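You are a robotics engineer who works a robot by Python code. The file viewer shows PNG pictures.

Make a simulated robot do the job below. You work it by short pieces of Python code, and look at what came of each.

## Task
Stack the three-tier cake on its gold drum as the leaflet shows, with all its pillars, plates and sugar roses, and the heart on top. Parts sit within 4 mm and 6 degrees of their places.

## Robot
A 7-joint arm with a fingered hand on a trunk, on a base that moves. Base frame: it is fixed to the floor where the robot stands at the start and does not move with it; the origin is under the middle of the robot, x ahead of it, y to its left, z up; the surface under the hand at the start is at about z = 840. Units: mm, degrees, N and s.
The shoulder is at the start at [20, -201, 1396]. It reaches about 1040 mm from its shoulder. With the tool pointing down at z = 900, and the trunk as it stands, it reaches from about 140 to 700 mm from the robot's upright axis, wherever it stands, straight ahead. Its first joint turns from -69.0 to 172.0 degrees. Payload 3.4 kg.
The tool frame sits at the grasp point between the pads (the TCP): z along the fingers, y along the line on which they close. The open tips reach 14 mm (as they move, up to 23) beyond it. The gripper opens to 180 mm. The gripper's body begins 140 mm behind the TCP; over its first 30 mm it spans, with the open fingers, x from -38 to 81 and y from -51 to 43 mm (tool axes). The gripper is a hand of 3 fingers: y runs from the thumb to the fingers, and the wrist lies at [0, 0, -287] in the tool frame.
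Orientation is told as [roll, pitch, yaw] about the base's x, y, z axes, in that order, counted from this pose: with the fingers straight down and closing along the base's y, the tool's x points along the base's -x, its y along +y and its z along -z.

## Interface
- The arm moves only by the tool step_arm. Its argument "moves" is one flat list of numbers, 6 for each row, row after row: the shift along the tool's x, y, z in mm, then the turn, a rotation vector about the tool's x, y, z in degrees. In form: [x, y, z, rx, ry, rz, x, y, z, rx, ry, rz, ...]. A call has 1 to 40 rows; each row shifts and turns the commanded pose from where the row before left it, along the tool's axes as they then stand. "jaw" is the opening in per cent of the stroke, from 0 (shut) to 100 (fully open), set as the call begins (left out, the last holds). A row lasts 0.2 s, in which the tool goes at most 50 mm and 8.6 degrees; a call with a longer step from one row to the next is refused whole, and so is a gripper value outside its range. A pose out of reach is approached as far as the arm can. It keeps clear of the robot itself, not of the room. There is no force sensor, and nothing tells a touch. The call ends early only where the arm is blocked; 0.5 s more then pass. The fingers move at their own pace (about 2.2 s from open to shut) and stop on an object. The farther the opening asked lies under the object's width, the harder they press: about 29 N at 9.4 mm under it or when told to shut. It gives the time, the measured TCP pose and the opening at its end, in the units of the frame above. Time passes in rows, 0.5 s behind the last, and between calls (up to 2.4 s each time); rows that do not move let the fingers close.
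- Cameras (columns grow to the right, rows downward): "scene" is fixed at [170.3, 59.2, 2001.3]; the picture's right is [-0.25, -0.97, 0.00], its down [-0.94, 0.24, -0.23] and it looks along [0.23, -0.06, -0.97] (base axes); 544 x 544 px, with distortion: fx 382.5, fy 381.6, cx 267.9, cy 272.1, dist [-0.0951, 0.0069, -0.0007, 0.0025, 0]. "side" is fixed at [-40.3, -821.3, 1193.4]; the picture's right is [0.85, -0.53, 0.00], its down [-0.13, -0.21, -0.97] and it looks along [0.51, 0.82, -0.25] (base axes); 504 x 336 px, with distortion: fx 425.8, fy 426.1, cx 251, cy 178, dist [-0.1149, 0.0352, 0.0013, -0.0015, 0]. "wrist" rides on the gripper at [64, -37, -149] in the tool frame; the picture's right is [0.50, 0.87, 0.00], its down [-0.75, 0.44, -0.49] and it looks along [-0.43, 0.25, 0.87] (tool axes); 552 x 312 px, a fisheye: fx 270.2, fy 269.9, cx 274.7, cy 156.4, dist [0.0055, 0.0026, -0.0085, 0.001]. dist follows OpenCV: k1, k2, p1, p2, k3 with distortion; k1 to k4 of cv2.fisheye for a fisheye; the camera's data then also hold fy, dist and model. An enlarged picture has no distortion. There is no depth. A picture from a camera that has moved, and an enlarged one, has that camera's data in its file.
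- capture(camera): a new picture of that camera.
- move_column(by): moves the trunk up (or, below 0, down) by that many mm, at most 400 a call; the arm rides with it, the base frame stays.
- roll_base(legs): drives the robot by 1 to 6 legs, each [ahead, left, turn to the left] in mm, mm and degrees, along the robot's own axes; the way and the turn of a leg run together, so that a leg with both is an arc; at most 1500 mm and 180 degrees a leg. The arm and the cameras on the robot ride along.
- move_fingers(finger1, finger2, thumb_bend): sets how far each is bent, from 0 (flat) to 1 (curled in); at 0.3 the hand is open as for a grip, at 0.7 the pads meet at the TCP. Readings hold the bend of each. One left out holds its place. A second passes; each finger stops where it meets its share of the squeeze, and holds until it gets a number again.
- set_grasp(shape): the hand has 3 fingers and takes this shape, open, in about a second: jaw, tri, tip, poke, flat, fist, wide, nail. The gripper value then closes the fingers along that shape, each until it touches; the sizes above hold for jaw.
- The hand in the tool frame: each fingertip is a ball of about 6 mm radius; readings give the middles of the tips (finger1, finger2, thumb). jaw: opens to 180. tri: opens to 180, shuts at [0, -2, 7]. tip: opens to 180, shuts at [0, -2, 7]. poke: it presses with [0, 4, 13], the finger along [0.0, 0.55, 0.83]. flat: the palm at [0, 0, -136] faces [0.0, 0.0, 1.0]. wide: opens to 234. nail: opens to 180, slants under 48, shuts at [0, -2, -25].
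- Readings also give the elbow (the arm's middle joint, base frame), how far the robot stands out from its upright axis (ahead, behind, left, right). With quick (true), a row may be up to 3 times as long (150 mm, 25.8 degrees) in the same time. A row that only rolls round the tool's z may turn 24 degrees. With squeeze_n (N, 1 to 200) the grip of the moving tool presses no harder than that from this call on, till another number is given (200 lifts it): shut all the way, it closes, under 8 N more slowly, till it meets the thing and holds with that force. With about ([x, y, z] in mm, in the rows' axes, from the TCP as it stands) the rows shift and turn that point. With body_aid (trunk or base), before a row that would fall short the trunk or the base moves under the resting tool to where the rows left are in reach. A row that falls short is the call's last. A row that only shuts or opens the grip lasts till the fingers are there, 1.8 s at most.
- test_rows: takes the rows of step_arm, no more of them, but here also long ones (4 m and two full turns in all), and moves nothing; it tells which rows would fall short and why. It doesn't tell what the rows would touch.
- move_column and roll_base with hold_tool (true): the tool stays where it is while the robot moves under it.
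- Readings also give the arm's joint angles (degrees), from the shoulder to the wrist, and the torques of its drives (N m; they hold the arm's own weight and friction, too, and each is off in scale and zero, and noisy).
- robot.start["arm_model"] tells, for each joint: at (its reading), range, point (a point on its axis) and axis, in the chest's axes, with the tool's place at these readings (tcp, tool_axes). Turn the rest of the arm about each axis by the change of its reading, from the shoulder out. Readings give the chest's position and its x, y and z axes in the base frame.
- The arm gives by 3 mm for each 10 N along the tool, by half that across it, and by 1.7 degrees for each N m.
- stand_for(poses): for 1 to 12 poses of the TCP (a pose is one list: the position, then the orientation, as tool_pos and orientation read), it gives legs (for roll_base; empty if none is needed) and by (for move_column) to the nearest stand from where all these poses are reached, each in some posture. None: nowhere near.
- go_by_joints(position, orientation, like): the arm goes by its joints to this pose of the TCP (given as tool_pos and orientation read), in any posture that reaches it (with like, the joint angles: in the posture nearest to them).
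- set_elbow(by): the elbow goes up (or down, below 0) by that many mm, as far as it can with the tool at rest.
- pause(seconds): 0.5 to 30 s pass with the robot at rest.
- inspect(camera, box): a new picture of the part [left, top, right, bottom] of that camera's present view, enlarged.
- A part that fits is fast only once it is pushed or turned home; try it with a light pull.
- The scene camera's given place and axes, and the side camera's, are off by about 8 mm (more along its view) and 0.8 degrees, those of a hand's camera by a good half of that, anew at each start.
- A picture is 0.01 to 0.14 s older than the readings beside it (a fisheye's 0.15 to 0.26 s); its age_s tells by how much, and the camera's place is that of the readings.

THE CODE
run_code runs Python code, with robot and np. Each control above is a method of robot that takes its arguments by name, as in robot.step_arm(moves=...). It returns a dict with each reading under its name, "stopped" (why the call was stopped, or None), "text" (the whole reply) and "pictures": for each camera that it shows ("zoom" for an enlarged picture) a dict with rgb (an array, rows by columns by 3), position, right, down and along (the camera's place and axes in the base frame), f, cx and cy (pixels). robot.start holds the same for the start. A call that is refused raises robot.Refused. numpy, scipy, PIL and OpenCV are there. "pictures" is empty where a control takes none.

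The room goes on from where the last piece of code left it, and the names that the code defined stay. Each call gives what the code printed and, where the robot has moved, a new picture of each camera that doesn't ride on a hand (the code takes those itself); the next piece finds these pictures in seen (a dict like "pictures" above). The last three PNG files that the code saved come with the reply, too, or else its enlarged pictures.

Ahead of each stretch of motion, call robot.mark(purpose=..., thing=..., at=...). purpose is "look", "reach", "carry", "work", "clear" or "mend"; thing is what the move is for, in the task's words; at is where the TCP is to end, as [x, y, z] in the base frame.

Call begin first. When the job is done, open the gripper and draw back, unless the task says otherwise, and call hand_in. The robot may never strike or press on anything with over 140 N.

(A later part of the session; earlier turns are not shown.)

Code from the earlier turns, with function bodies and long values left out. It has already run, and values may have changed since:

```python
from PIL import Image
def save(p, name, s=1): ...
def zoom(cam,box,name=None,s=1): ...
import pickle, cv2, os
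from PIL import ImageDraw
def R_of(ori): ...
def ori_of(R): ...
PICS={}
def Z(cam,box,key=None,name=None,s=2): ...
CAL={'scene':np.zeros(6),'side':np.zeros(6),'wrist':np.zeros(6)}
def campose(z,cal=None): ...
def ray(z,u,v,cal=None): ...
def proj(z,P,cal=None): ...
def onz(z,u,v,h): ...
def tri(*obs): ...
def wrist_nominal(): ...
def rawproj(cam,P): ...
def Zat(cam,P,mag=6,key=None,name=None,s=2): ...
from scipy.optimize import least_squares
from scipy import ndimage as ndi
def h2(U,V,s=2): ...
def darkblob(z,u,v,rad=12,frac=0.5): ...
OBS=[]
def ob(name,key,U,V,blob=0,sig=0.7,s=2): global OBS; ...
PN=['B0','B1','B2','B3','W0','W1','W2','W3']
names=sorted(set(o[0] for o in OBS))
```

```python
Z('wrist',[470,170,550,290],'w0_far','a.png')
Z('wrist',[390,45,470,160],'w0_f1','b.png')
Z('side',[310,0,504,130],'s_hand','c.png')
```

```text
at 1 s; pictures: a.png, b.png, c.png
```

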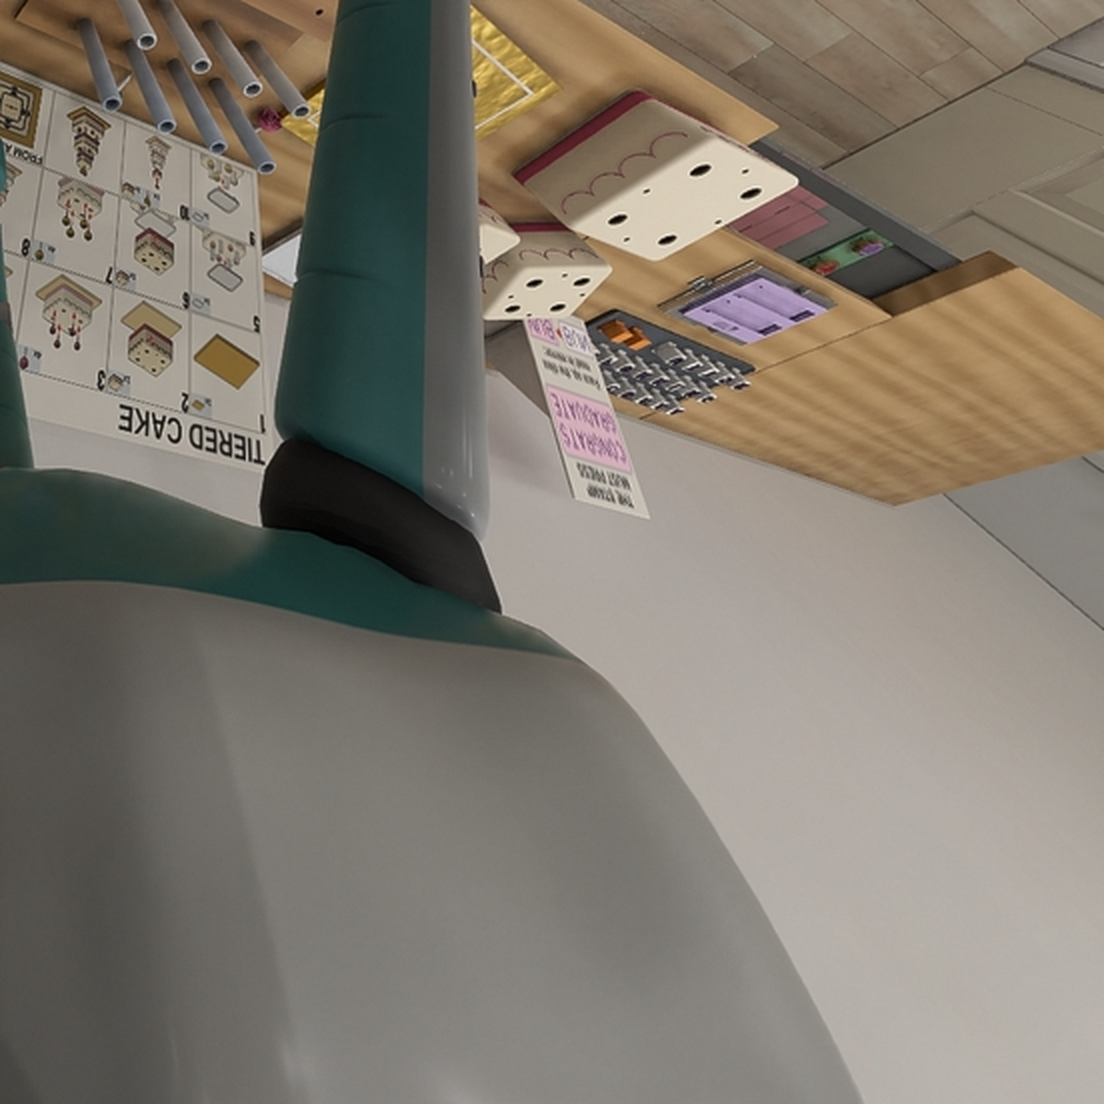

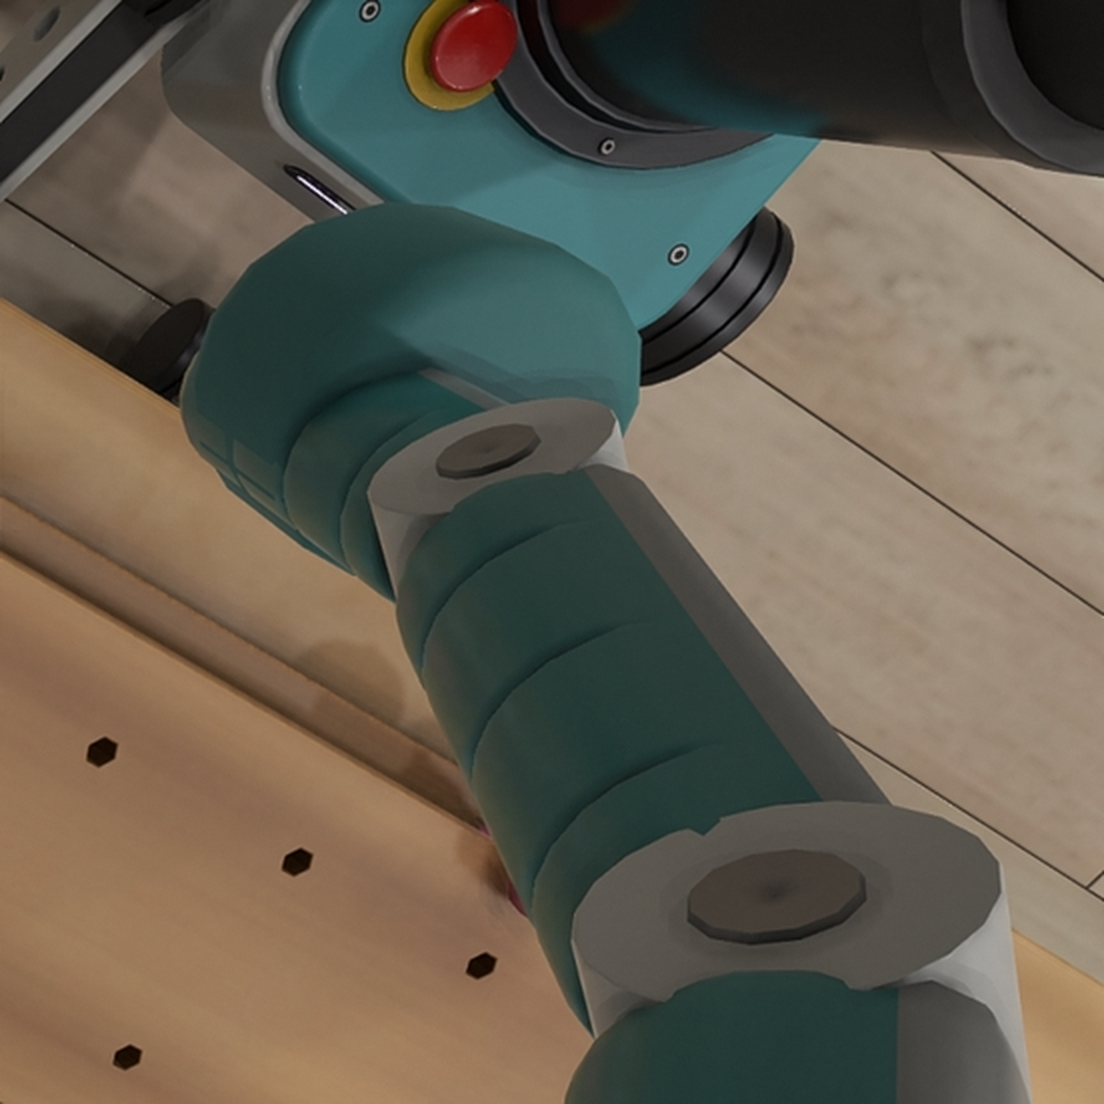

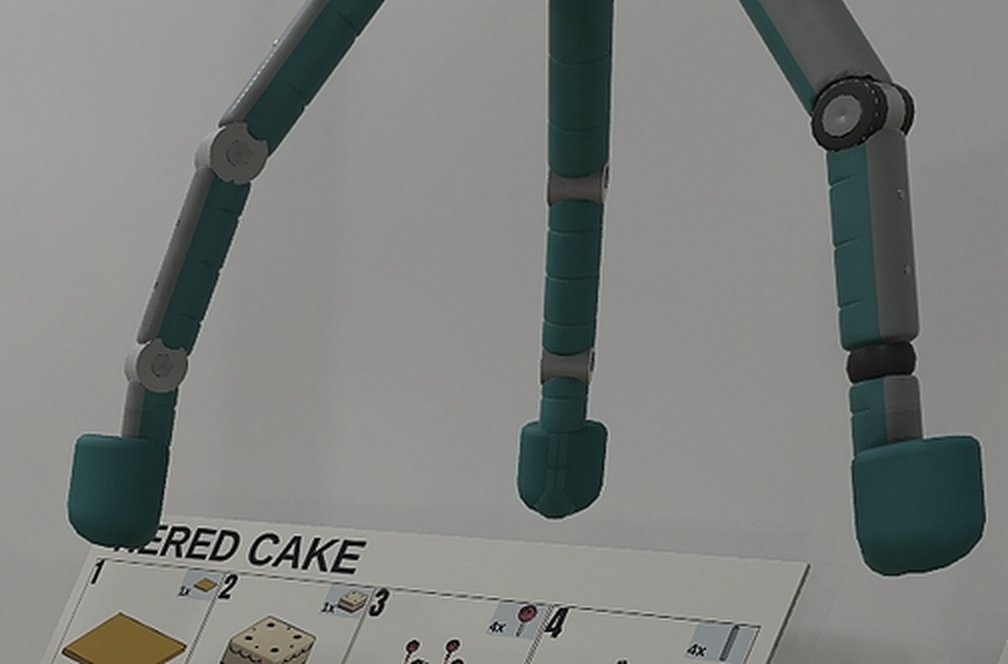

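```python
for n,(U,V) in zip(['TpBL','TpBR','TpFL','TpFR'],[(302,443),(659,319),(391,793),(754,663)]): ob(n,'c_big',U,V,30)
for n,(U,V) in zip(['TrB','TrR','TrF','TrL'],[(462,309),(782,463),(593,803),(269,644)]): ob(n,'c_big',U,V,12)
for n,(U,V) in zip(['TpBL','TpBR','TpFL','TpFR'],[(349,224),(443,257),(154,251),(240,286)]): ob(n,'s_tiers',U,V)
for n,(U,V) in zip(['TrB','TrR','TrF','TrL'],[(435,234),(364,278),(152,274),(236,231)]): ob(n,'s_tiers',U,V,6)
for n,(U,V) in zip(['TpBL','TpBR','TpFL','TpFR'],[(667,240),(618,219),(751,192),(702,171)]): ob(n,'w0_far',U,V,9)
for n,(U,V) in zip(['MpB','MpL','MpR','MpF'],[(335,443),(173,590),(472,580),(310,730)]): ob(n,'c_mid',U,V,26)
for n,(U,V) in zip(['MrBL','MrBR','MrFL','MrFR'],[(217,479),(446,471),(197,700),(429,692)]): ob(n,'c_mid',U,V,11)
for n,(U,V) in zip(['MpB','MpL','MpR','MpF'],[(722,199),(616,190),(655,222),(546,212)]): ob(n,'s_tiers',U,V)
for n,(U,V) in zip(['MrBL','MrBR','MrFL','MrFR'],[(686,188),(718,213),(565,199),(581,223)]): ob(n,'s_tiers',U,V)
ob('Sh','c_mid',856,506,11); ob('Sh','s_tiers',756,284,6)
for n,(U,V) in zip(['oFL','oFR','oBR','oBL'],[(233,896),(881,792),(792,177),(164,271)]): ob(n,'c_drum',U,V)
for n,(U,V) in zip(['oFL','oFR','oBR','oBL'],[(140,283),(292,418),(771,341),(571,223)]): ob(n,'s_drum',U,V,sig=1.2)
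ob('j1d','s_t1',394,193);ob('j1d','w0_f1',488,450,sig=1.5)
ob('j1m','s_hand',238,152);ob('j1m','w0_f1',776,893,sig=1.5)
print(PICS['w0_f']['f'],PICS['s_t2']['f'])
FIX=[]  # (key, world point or tool point, u, v, sigma_px)
def fixob(key,idx,U,V,sig):
    z=PICS[key]; FIX.append((key,z['tp']+z['tR']@z['tips'][idx],*h2(U,V),sig))
fixob('s_t2',1,224,424,3); fixob('w0_f',1,538,340,8)
LEVEL=[['hb0','hb1','hb2','hb3','hf0','hf1','hf2','hf3','blkFR','blkBR','blkFL','blkBL'],['B0','B1','B2','B3'],['W0','W1','W2','W3'],['TpBL','TpBR','TpFL','TpFR','TrB','TrR','TrF','TrL'],['MpB','MpL','MpR','MpF','MrBL','MrBR','MrFL','MrFR'],['oFL','oFR','oBR','oBL'],['trayFR','trayFL','trayBR']]
PT={}
POSEFIX={}
def bundle(verbose=True):
    names=sorted(n for n in set(o[0] for o in OBS) if sum(o[0]==n for o in OBS)>=2)
    for n in names:
        if n not in PT: PT[n]=tri(*[(PICS[o[1]],o[2],o[3]) for o in OBS if o[0]==n])[0]
    idx={n:i for i,n in enumerate(names)}
    obs=[o for o in OBS if o[0] in idx]
    keys=sorted(set(o[1] for o in obs))
    byk={k:[o for o in obs if o[1]==k] for k in keys}
    poses=sorted(set(tuple(PICS[k]['tp']) for k in keys if PICS[k]['cam']=='wrist'))
    pidx={p:i for i,p in enumerate(poses)}
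    n0=18+6*len(poses)
    x0=np.r_[CAL['scene'],CAL['side'],CAL['wrist'],np.zeros(6*len(poses)),np.concatenate([PT[n] for n in names])]
    def res(x,det=False):
        cal={'scene':x[:6],'side':x[6:12],'wrist':x[12:18]};P=x[n0:].reshape(-1,3);out=[];D=[]
        for k in keys:
            z=PICS[k];oo=byk[k];c=cal
            if z['cam']=='wrist':
                j=18+6*pidx[tuple(z['tp'])]; c=dict(cal); c['wrist']=cal['wrist']+x[j:j+6]
            uv=proj(z,P[[idx[o[0]] for o in oo]],c)
            e=(uv-np.array([[o[2],o[3]] for o in oo]));out.append((e/np.array([[o[4]] for o in oo])).ravel())
            if det: D+= [(o[0],k,ee) for o,ee in zip(oo,e)]
        for k,Pw,u,v,s in FIX:
            e=proj(PICS[k],Pw,cal)-[u,v]; out.append(e/s)
            if det: D.append(('FIX',k,e))
        for g in LEVEL:
            zz=np.array([P[idx[n],2] for n in g if n in idx])
            if len(zz)>1: out.append((zz-zz.mean())/0.15)
        out+= [x[0:3]/8,x[3:6]/0.7,x[6:9]/8,x[9:12]/0.7,x[12:15]/3.5,x[15:18]/0.4]
        out.append((x[18:n0].reshape(-1,6)/np.array([.4,.4,.4,.08,.08,.08])).ravel())
        return D if det else np.concatenate(out)
    s=least_squares(res,x0,loss='soft_l1',f_scale=2.0,x_scale='jac')
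    x=s.x;CAL['scene']=x[:6];CAL['side']=x[6:12];CAL['wrist']=x[12:18]
    for n in names: PT[n]=x[n0:].reshape(-1,3)[idx[n]]
    for p_,i in pidx.items(): POSEFIX[p_]=x[18+6*i:24+6*i]
    if verbose:
        print('cost',s.cost,len(s.fun)); 
        cov=np.linalg.pinv(s.jac.T@s.jac); sd=np.sqrt(np.diag(cov))
        for i,k in enumerate(CAL): print(k,CAL[k],'+-',sd[6*i:6*i+6])
        print('pose fixes',x[18:n0].reshape(-1,6))
        for n,k,e in res(x,True):
            if np.linalg.norm(e)>1.5: print('  big',n,k,e)
    return s
s=bundle()
for n in sorted(PT): print(n,PT[n])
```

```text
2059.2 1742.1
cost 26.30314946048495 299
scene [ 8.09 -7.02 -3.32 -0.71  0.12 -0.66] +- [4.62 4.8  5.82 0.16 0.19 0.28]
side [-2.25 -6.36 -2.37  0.13  0.6  -0.01] +- [3.92 3.69 1.5  0.07 0.11 0.28]
wrist [-0.03 -5.98 -3.54 -0.28 -0.08 -0.02] +- [1.61 1.37 1.47 0.11 0.15 0.28]
pose fixes [[ 0.    0.03 -0.09 -0.02 -0.01 -0.01]]
  big MrFL s_tiers [-5.39 -0.31]
  big FIX w0_f [-3.46 -2.48]
B0 [548.74 -76.9  966.89]
B1 [ 551.39 -136.92  966.89]
B2 [ 553.93 -197.29  966.9 ]
B3 [ 556.53 -257.3   966.89]
MpB [625.02 516.97 908.27]
MpF [539.   536.78 908.27]
MpL [591.89 569.9  908.28]
MpR [572.17 483.83 908.26]
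MrBL [623.08 552.69 908.29]
MrBR [607.76 486.   908.27]
MrFL [556.72 567.96 908.24]
MrFR [541.26 501.32 908.26]
Sh [568.98 371.65 898.43]
TpBL [429.56 512.64 918.51]
TpBR [437.92 418.32 918.48]
TpFL [335.38 504.34 918.5 ]
TpFR [343.73 410.   918.49]
TrB [453.85 467.32 918.5 ]
TrF [319.58 455.5  918.52]
TrL [380.77 528.67 918.49]
TrR [392.7  394.19 918.51]
W0 [488.84 -79.72 946.93]
W1 [ 491.19 -139.95  946.93]
W2 [ 493.72 -200.05  946.95]
W3 [ 496.27 -259.99  946.97]
blkBL [436.92 -47.48 878.64]
blkBR [ 448.74 -327.48  878.61]
blkFL [326.82 -51.89 878.63]
blkFR [ 339.19 -332.17  878.62]
hb0 [413.55 -82.6  878.64]
hb1 [ 416.19 -142.86  878.63]
hb2 [ 418.86 -203.03  878.63]
hb3 [ 421.48 -263.25  878.63]
hf0 [353.25 -85.33 878.63]
hf1 [ 356.   -145.53  878.64]
hf2 [ 358.63 -205.76  878.62]
hf3 [ 361.25 -265.91  878.65]
j1d [ 313.48 -454.11 1189.79]
j1m [ 326.9  -462.85 1238.39]
oBL [555.69 237.74 850.45]
oBR [536.59  55.83 850.47]
oFL [373.55 256.18 850.45]
oFR [355.2   74.74 850.47]
trayBR [ 589.2  -325.51  845.65]
trayFL [316.78 -47.44 845.64]
trayFR [ 329.89 -337.29  845.64]
at 1 s; pictures: none, as the robot has not moved
```

```python
def ortho(z,c,h,half,res=0.25,name=None,grid=10,ang=0):
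    n=int(2*half/res);a=np.radians(ang)
    ex=np.array([np.cos(a),np.sin(a)]);ey=np.array([-np.sin(a),np.cos(a)])
    ii,jj=np.mgrid[0:n,0:n]
    A=half-(ii+.5)*res;B=half-(jj+.5)*res
    X=c[0]+A*ex[0]+B*ey[0];Y=c[1]+A*ex[1]+B*ey[1]
    uv=proj(z,np.c_[X.ravel(),Y.ravel(),np.full(n*n,h)]).astype(np.float32)
    im=cv2.remap(z['rgb'],uv[:,0].reshape(n,n),uv[:,1].reshape(n,n),cv2.INTER_CUBIC)
    I=Image.fromarray(im)
    if grid:
        d=ImageDraw.Draw(I,'RGBA')
        for g in range(-int(half//grid)*grid,int(half)+1,grid):
            q=(half-g)/res;col=(0,255,255,150) if g==0 else (0,0,255,60)
            d.line([(q,0),(q,n)],fill=col);d.line([(0,q),(n,q)],fill=col)
            d.text((q+1,1),str(g),fill=(255,0,0,255));d.text((1,q+1),str(g),fill=(255,0,0,255))
    if name: I.save(name)
    return I
def sqfit(ps):
    ps=np.array(ps);c=ps.mean(0);d=ps[:,:2]-c[:2];zc=(d[:,0]+1j*d[:,1])
    a=np.degrees(np.angle(np.sum((zc/abs(zc))**4)))/4
    return c,a,abs(zc)
for g in (['TpBL','TpBR','TpFL','TpFR'],['TrB','TrR','TrF','TrL'],['MpB','MpL','MpR','MpF'],['MrBL','MrBR','MrFL','MrFR'],['oFL','oFR','oBR','oBL']):
    print(g,sqfit([PT[n] for n in g]))
cB,aB,_=sqfit([PT[n] for n in ['TrB','TrR','TrF','TrL']])
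cM,aM,_=sqfit([PT[n] for n in ['MrBL','MrBR','MrFL','MrFR']])
ortho(PICS['c_big'],cB,cB[2]-3,110,0.2,'a.png',ang=aB)
ortho(PICS['c_mid'],cM,cM[2]-3,90,0.18,'b.png',ang=aM)
ortho(PICS['c_mid'],PT['Sh'],PT['Sh'][2]-3,60,0.15,'c.png',ang=4)
```

```text
['TpBL', 'TpBR', 'TpFL', 'TpFR'] (array([386.65, 461.32, 918.5 ]), np.float64(-39.94765523660783), array([66.9 , 66.92, 66.92, 66.91]))
['TrB', 'TrR', 'TrF', 'TrL'] (array([386.73, 461.42, 918.51]), np.float64(5.04933367561716), array([67.38, 67.49, 67.4 , 67.51]))
['MpB', 'MpL', 'MpR', 'MpF'] (array([582.02, 526.87, 908.27]), np.float64(-12.933193542719442), array([44.12, 44.15, 44.15, 44.14]))
['MrBL', 'MrBR', 'MrFL', 'MrFR'] (array([582.21, 526.99, 908.27]), np.float64(32.01858231950901), array([48.28, 48.3 , 48.24, 48.33]))
['oFL', 'oFR', 'oBR', 'oBL'] (array([455.26, 156.12, 850.46]), np.float64(39.125830815415775), array([129.18, 128.97, 129.13, 129.41]))
at 1 s; pictures: a.png, b.png, c.png
```

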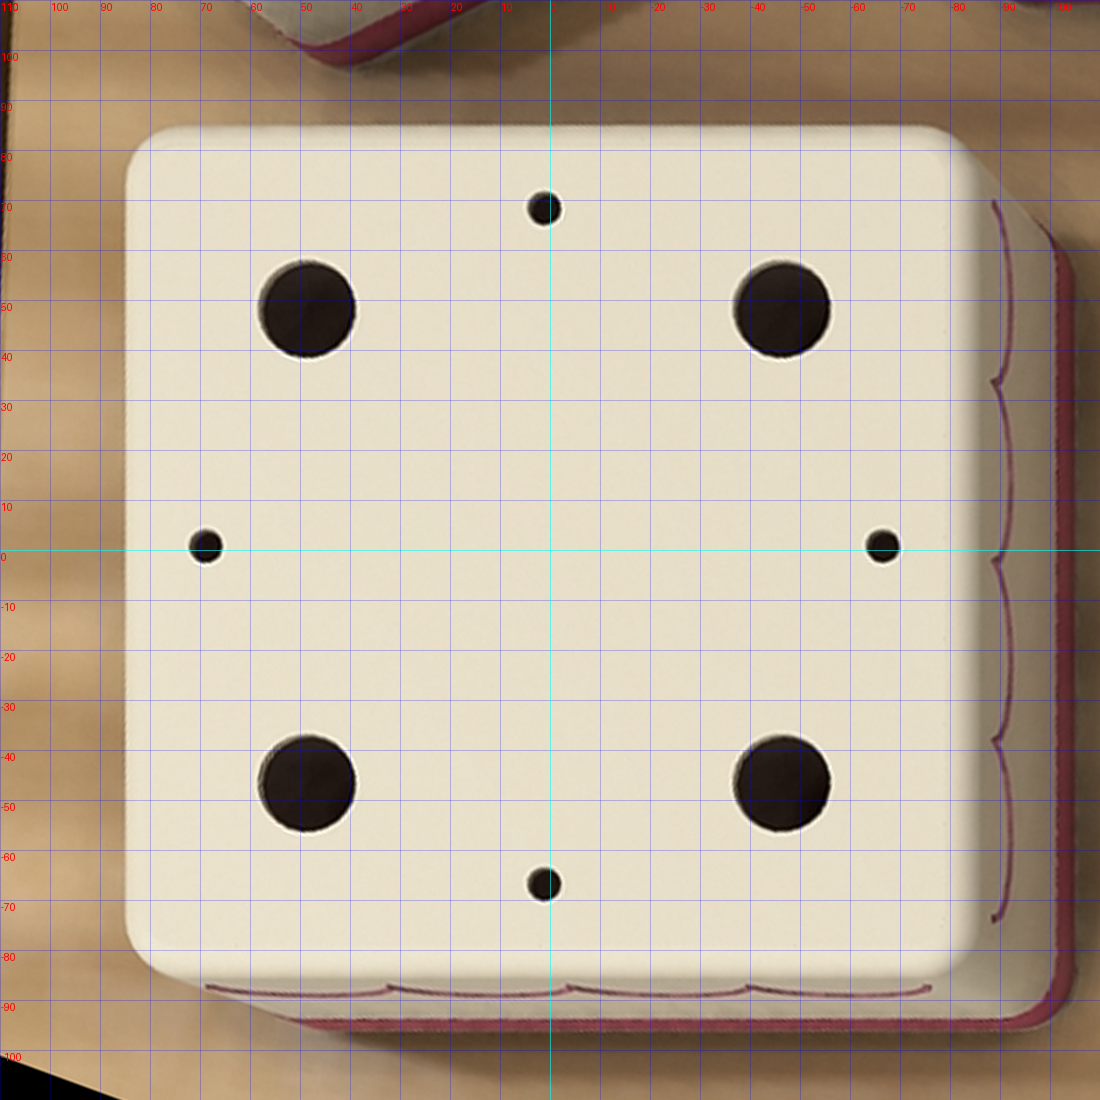

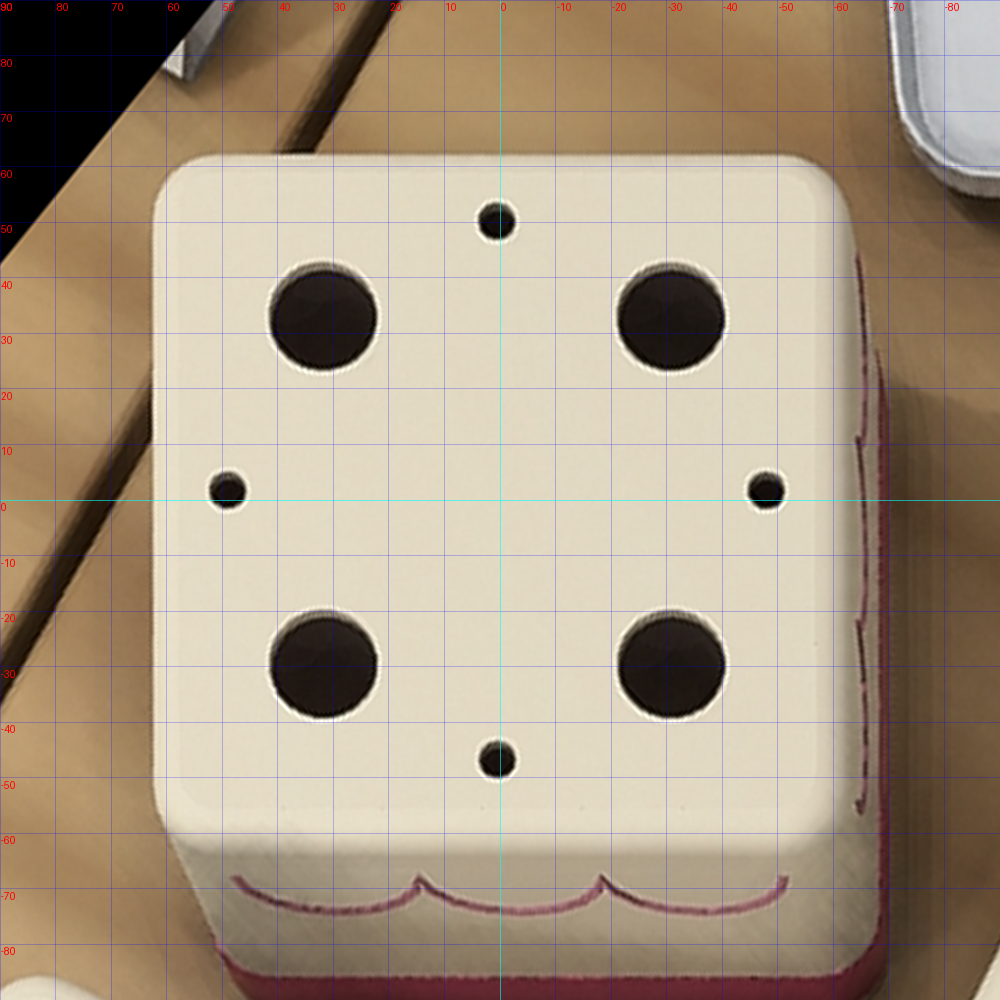

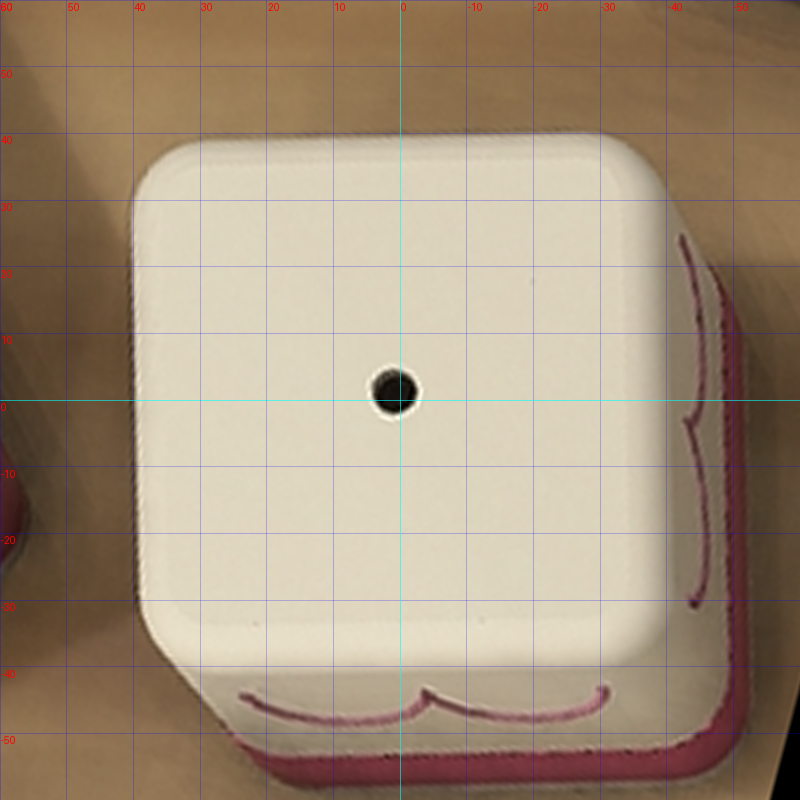

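```python
def crop(z,P,half=45,s=4):
    u,v=proj(z,P);x0=int(u-half);y0=int(v-half)
    im=Image.fromarray(z['rgb']).crop((x0,y0,x0+2*half,y0+2*half)).resize((2*half*s,2*half*s),Image.BICUBIC)
    return im,(x0,y0)
def sheet(ims,name,cols=4):
    w=max(i.width for i in ims);h=max(i.height for i in ims);rows=(len(ims)+cols-1)//cols
    S=Image.new('RGB',(w*min(cols,len(ims)),h*rows))
    for k,i in enumerate(ims): S.paste(i,((k%cols)*w,(k//cols)*h))
    S.save(name)
RG={'P1':onz(PICS['c_drum'],*h2(583,395),864),'Y1':onz(PICS['c_drum'],*h2(597,225),864),'P2':onz(PICS['c_drum'],*h2(906,70),852),
    'Y2':onz(PICS['c_pil'],*h2(476,165),852),'Y3':onz(PICS['c_blk'],*h2(843,160),852),'Y4':onz(PICS['c_blk'],*h2(884,245),852),'P4':onz(PICS['c_blk'],*h2(996,402),852),'P3':onz(PICS['c_blk'],*h2(473,750),892)}
ims=[]
for k,P in RG.items():
    print(k,P)
    z=Zat('scene',P,6,'c_'+k)
    I=ortho(z,P,P[2],50,0.2); ImageDraw.Draw(I).text((5,20),k,fill=(255,255,255)); ims.append(I)
sheet(ims[:4],'a.png',2);sheet(ims[4:],'b.png',2)
z=Zat('wrist',RG['P4']*0.5+RG['Y3']*0.5,5,'w0_roses','c.png')
```

```text
P1 [484.9  128.46 864.  ]
Y1 [532.76 113.17 864.  ]
P2 [559.3   15.75 852.  ]
Y2 [ 624.85 -171.55  852.  ]
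Y3 [ 501.44 -348.64  852.  ]
Y4 [ 467.72 -352.69  852.  ]
P4 [ 403.24 -372.27  852.  ]
P3 [ 327.39 -153.43  892.  ]
at 1 s; pictures: a.png, b.png, c.png
```

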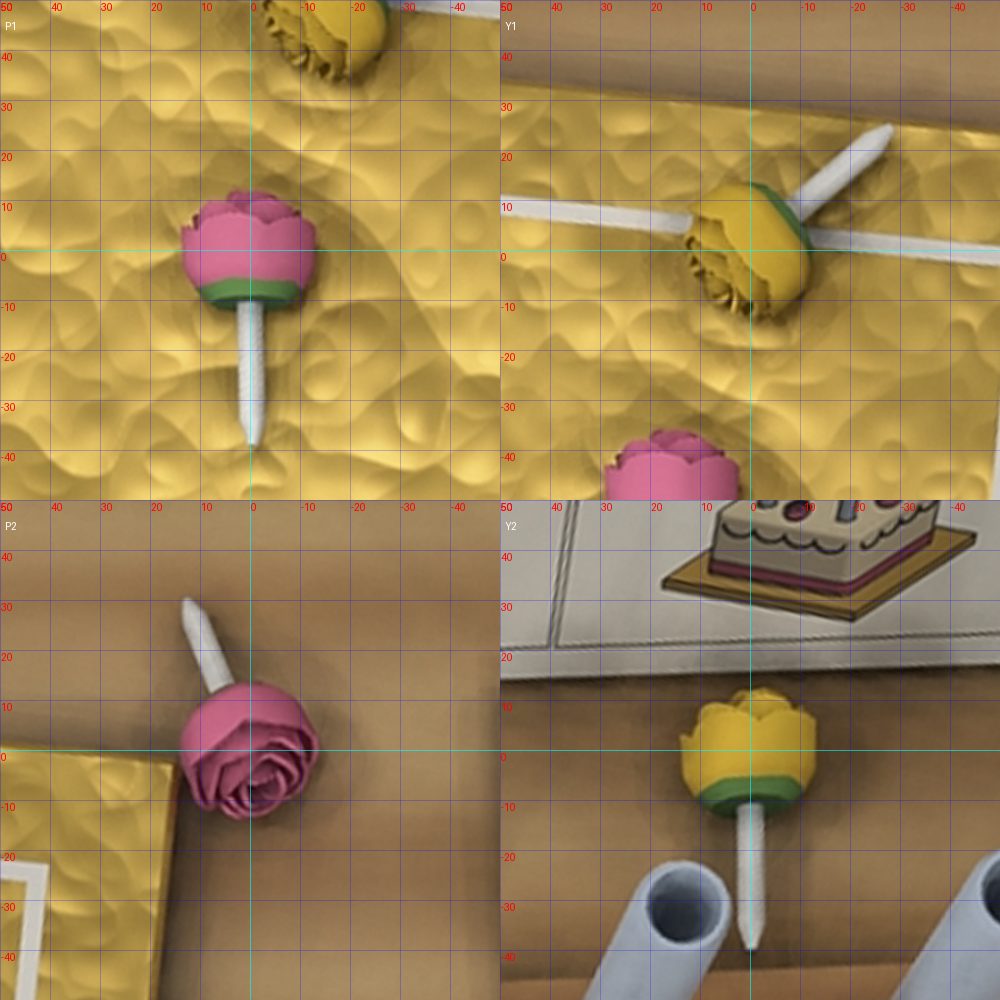

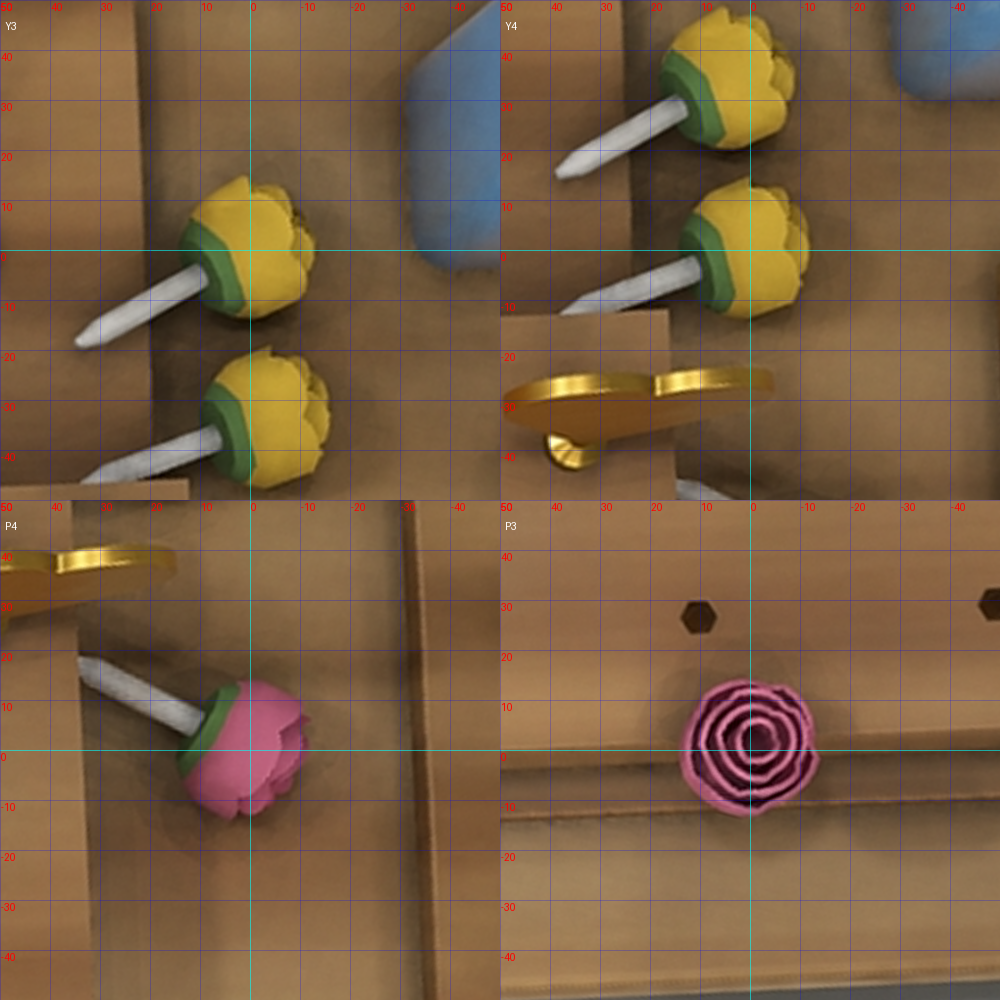

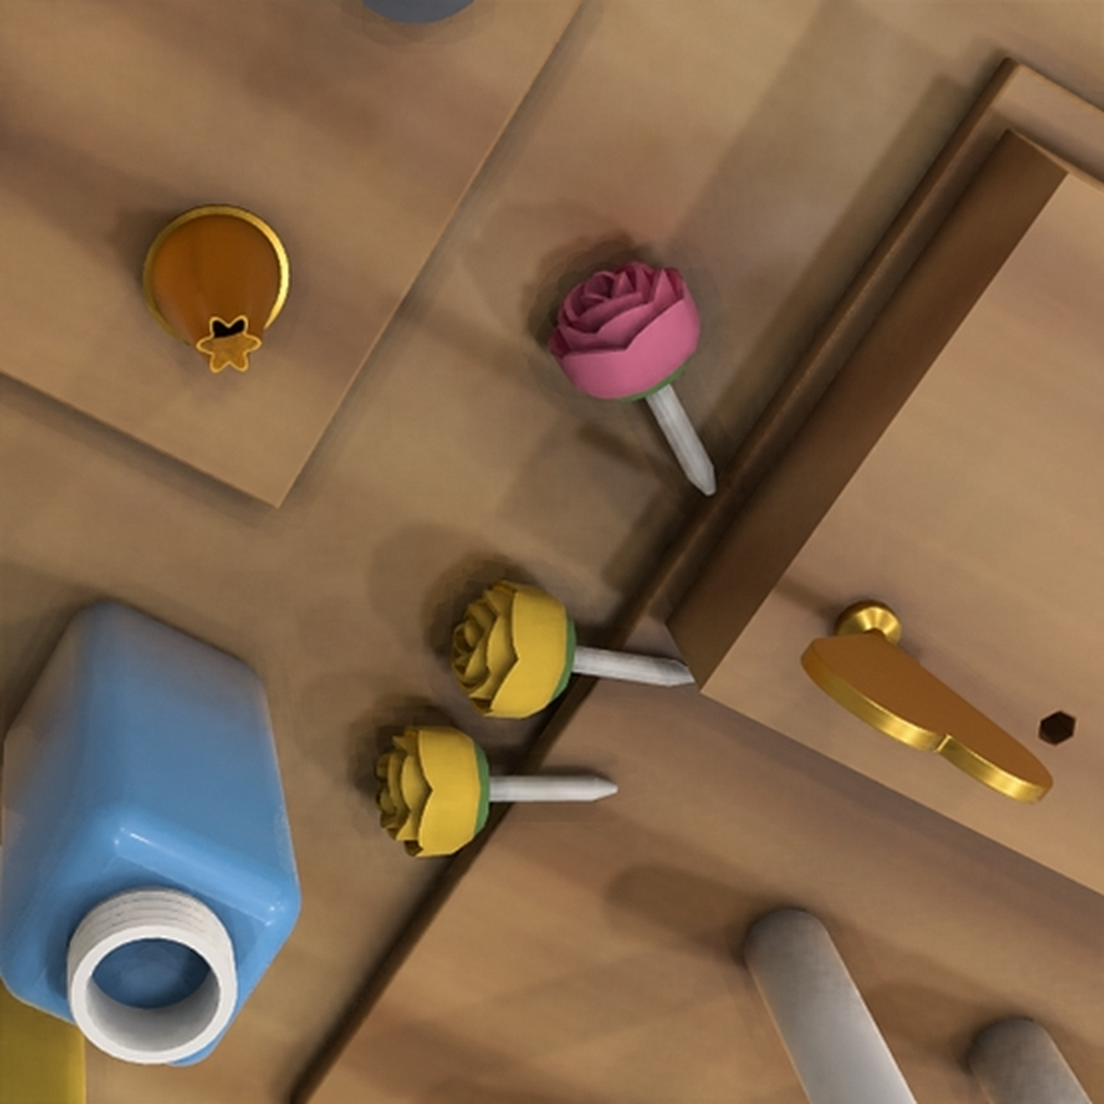

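```python
Z('side',[205,175,289,231],'s_r1','a.png')
Z('side',[315,240,399,296],'s_r2','b.png')
Z('side',[222,145,306,201],'s_pl','c.png')
```

```text
at 1 s; pictures: a.png, b.png, c.png
```

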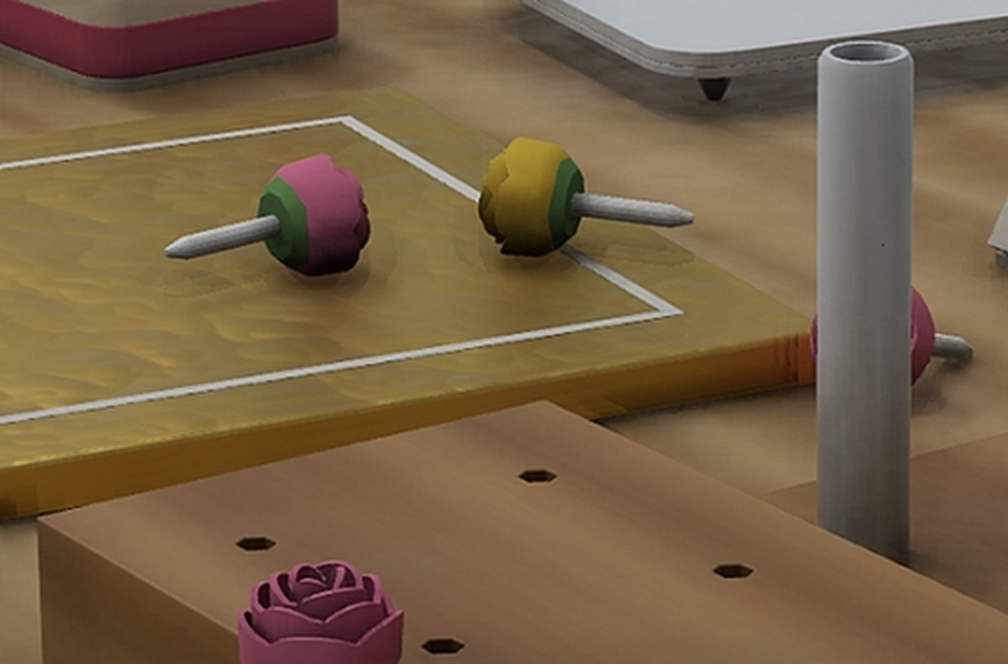

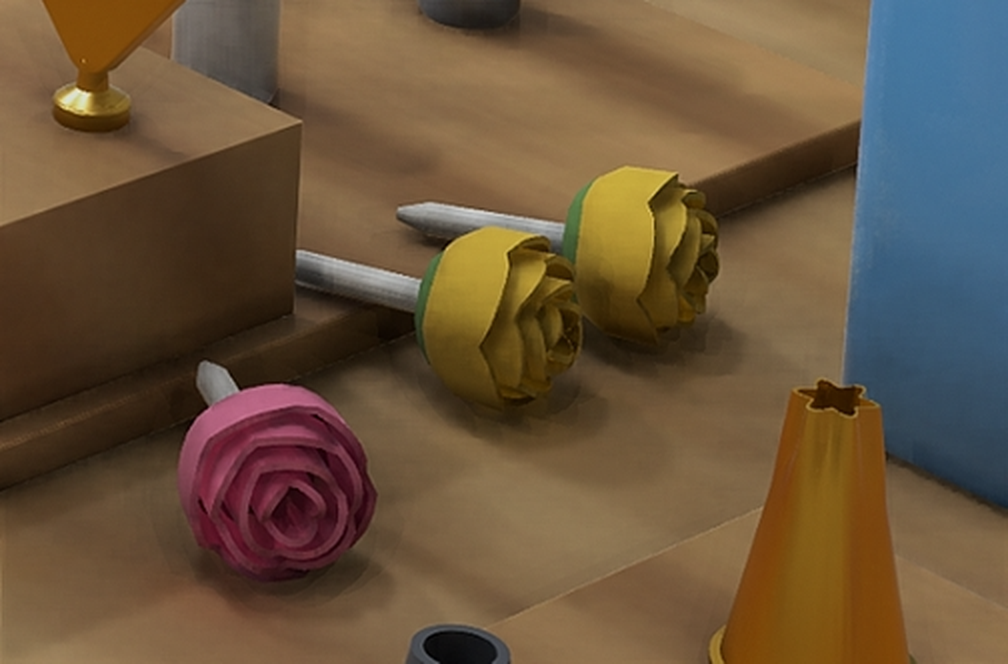

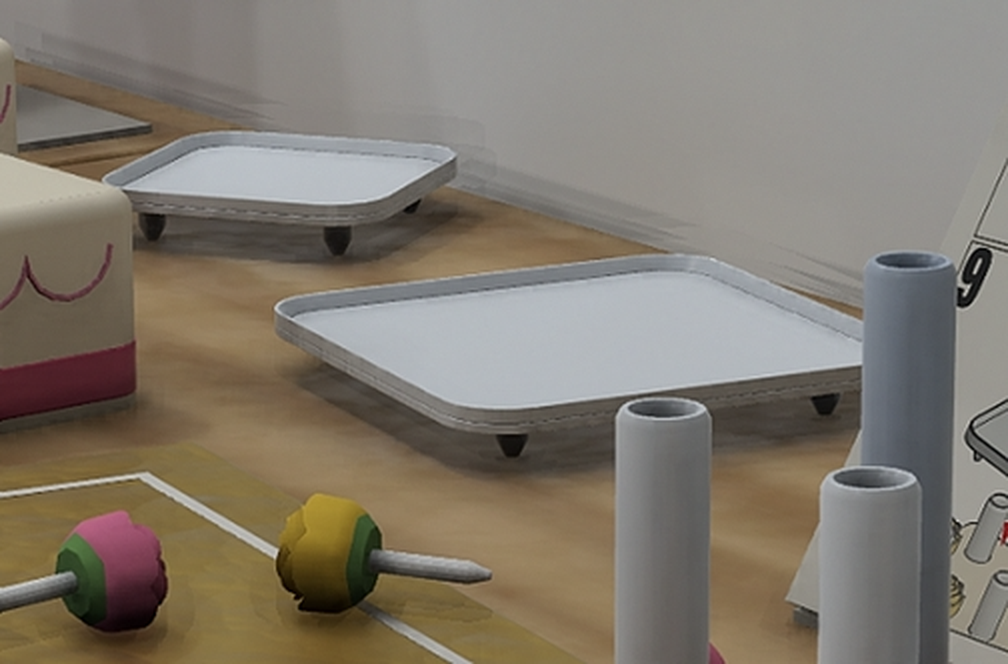

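```python
Z('scene',[60,300,400,540],'c_base','a.png')
Z('side',[0,100,330,336],'s_base','b.png')
Z('scene',[185,90,365,270],'c_leaf','c.png')
```

```text
at 1 s; pictures: a.png, b.png, c.png
```

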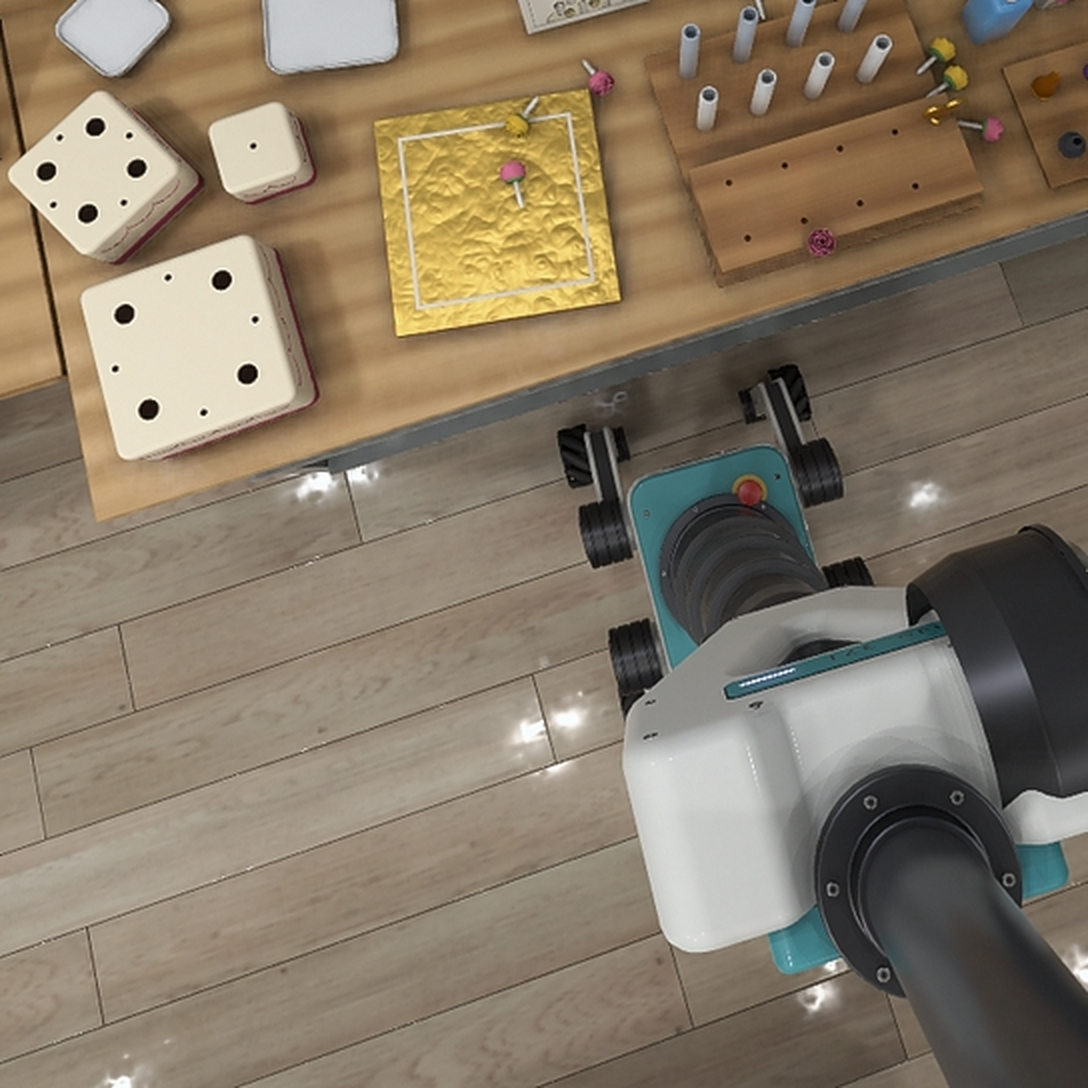

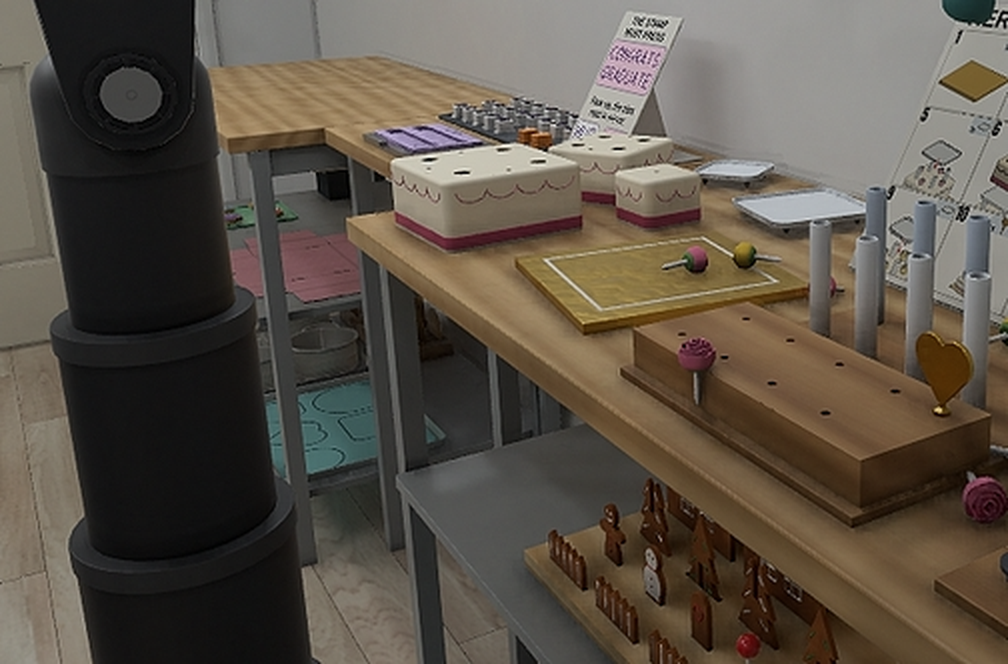

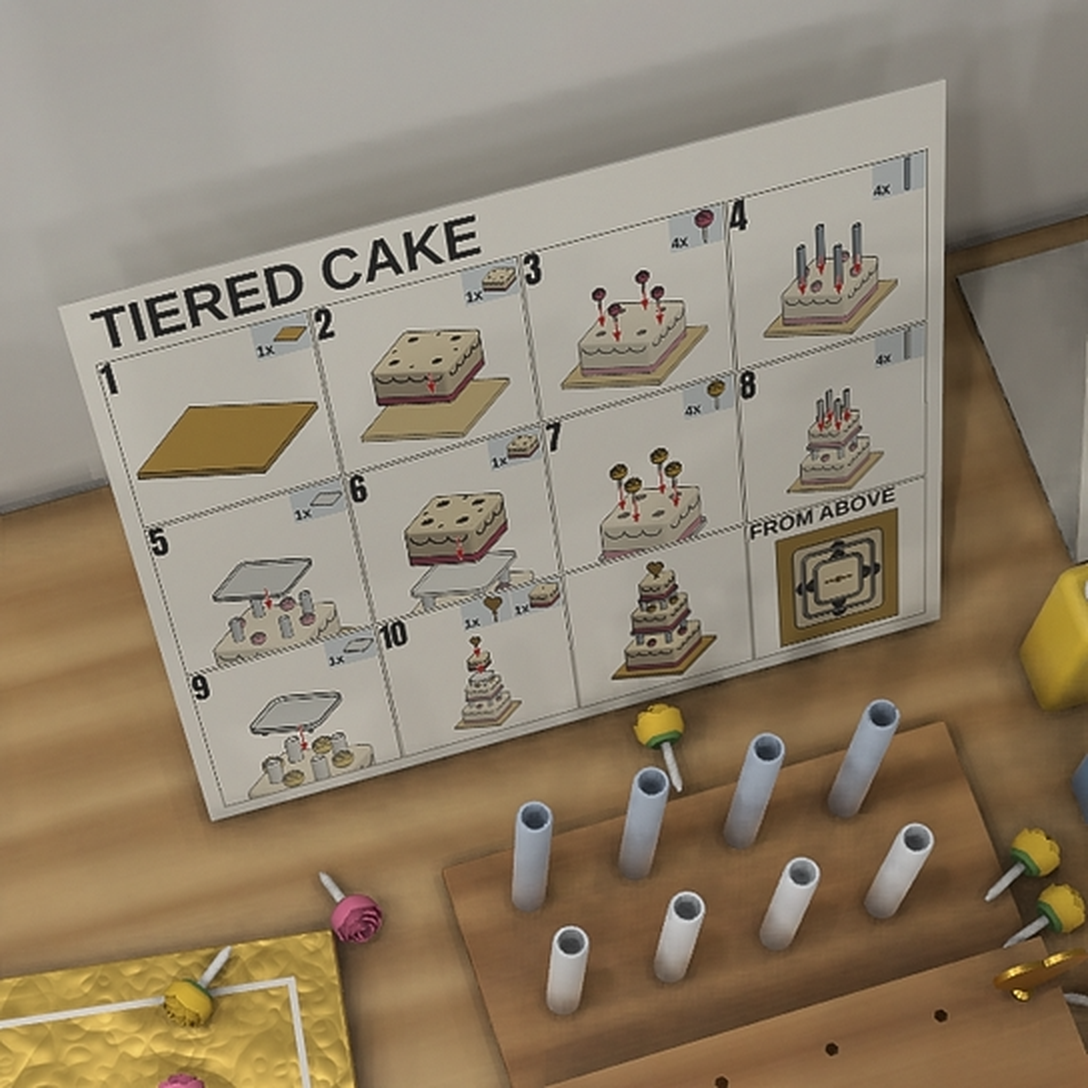

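```python
def T(*a):
    P,e=tri(*[(PICS[k],*h2(U,V)) for k,U,V in a]); return P,np.round(e,1)
def orthopt(k,X,Y):  # pixel in 500px ortho sheet tile -> (key,U,V)
    P=RG[k]+np.array([50-Y*0.2,50-X*0.2,0]); u,v=proj(PICS['c_'+k],P); return ('c_'+k,2*u+.5,2*v+.5)
RO={}
def rose(k,head,tip):
    H,e1=T(*head);Tp,e2=T(*tip);d=Tp-H;L=np.linalg.norm(d);d/=L
    RO[k]=(H,d);print(k,'head',H,e1,'tip',Tp,e2,'len %.1f az %.1f dip %.1f'%(L,np.degrees(np.arctan2(d[1],d[0])),np.degrees(np.arcsin(-d[2]))))
rose('P1',[orthopt('P1',249,250),('s_r1',315,215)],[orthopt('P1',252,446),('s_r1',166,252)])
rose('Y1',[orthopt('Y1',248,252),('s_r1',531,197)],[orthopt('Y1',391,127),('s_r1',693,217)])
rose('P2',[orthopt('P2',249,250),('s_r1',874,337)],[orthopt('P2',187,99),('s_r1',972,352)])
rose('Y3',[orthopt('Y3',249,249),('s_r2',640,254),('w0_roses',436,791)],[orthopt('Y3',77,344),('s_r2',398,213),('w0_roses',617,788)])
rose('Y4',[orthopt('Y4',246,249),('s_r2',497,317),('w0_roses',514,650)],[('c_blk',790,305),('w0_roses',700,679)])
rose('P4',[orthopt('P4',244,249),('s_r2',277,480),('w0_roses',627,333)],[('s_r2',203,365),('w0_roses',712,492)])
rose('Y2',[orthopt('Y2',248,252),('s_rack',776,304)],[orthopt('Y2',251,449),('w0_rack',391,801)])
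rose('P3',[orthopt('P3',249,248),('s_rack',226,345)],[orthopt('P3',249,260),('s_rack',227,431)])
print('leaf BL',T(('c_leaf',212,821),('s_pl',786,600)))
Z('side',[400,90,504,260],'s_lf','a.png')
print('leaf BR',onz(PICS['c_leaf'],*h2(940,619),843))
print('table corner',onz(PICS['c_base'],*h2(97,520),838.5),onz(PICS['c_base'],*h2(1087,218),838.5), T(('c_base',97,520),('s_base',347,219)))
print('wheels',[onz(PICS['c_base'],*h2(U,V),60) for U,V in[(570,427),(790,366)]])
print('shelf corner',T(('c_base',329,462),('s_base',396,477)))
print('wall',onz(PICS['c_plates'],*h2(0,505),838.5),onz(PICS['c_plates'],*h2(1087,208),838.5))
print('big plate',[onz(PICS['c_plates'],*h2(U,V),858) for U,V in[(635,420),(968,386),(992,698),(650,738)]])
print('small plate',[onz(PICS['c_plates'],*h2(U,V),858) for U,V in[(210,466),(370,594),(215,752),(52,622)]])
Z('scene',[340,165,430,255],'c_bot','b.png')
```

```text
P1 head [485.07 128.7  863.4 ] [0. 0.] tip [446.55 128.15 861.36] [0.2 0.2] len 38.6 az -179.2 dip 3.0
Y1 head [532.77 113.5  863.45] [0.3 0.3] tip [558.33  84.97 861.56] [0.2 0.2] len 38.4 az -48.1 dip 2.8
P2 head [559.52  15.89 851.68] [0.1 0.1] tip [594.61  27.93 838.47] [0.3 0.3] len 39.4 az 18.9 dip 19.6
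Y3 head [ 501.82 -348.25  851.6 ] [0.3 0.7 0.9] tip [ 483.41 -314.81  849.61] [0.1 0.4 0.3] len 38.2 az 118.8 dip 3.0
Y4 head [ 467.9  -351.89  851.35] [0.3 0.2 0.3] tip [ 455.39 -314.58  849.48] [0.4 0.4] len 39.4 az 108.5 dip 2.7
P4 head [ 403.97 -371.26  851.59] [0.4 0.6 0.5] tip [ 421.81 -337.12  849.69] [0.2 0.2] len 38.6 az 62.4 dip 2.8
Y2 head [ 624.54 -171.2   851.88] [0. 0.] tip [ 586.39 -172.39  849.13] [0.3 0.3] len 38.3 az -178.2 dip 4.1
P3 head [ 328.24 -153.81  888.98] [0.1 0.1] tip [ 327.96 -159.2   853.39] [2.8 2.8] len 36.0 az -93.0 dip 81.4
leaf BL (array([636.57,  78.16, 843.57]), array([0.1, 0.1]))
leaf BR [ 649.51 -343.27  843.  ]
table corner [255.   603.09 838.5 ] [ 288.42 -441.91  838.5 ] (array([254.96, 604.58, 835.49]), array([0.2, 0.2]))
wheels [array([249.74, 190.53,  60.  ]), array([ 250.95, -194.8 ,   60.  ])]
shelf corner (array([259.26, 456.63, 548.17]), array([9.2, 9.2]))
wall [829.52 585.06 838.5 ] [847.04 144.43 838.5 ]
big plate [array([791.31, 332.76, 858.  ]), array([772.4 , 204.19, 858.  ]), array([643.01, 221.47, 858.  ]), array([660.49, 350.57, 858.  ])]
small plate [array([814.14, 495.47, 858.  ]), array([745.69, 444.02, 858.  ]), array([697.14, 510.9 , 858.  ]), array([765.34, 563.3 , 858.  ])]
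at 1 s; pictures: a.png, b.png
```

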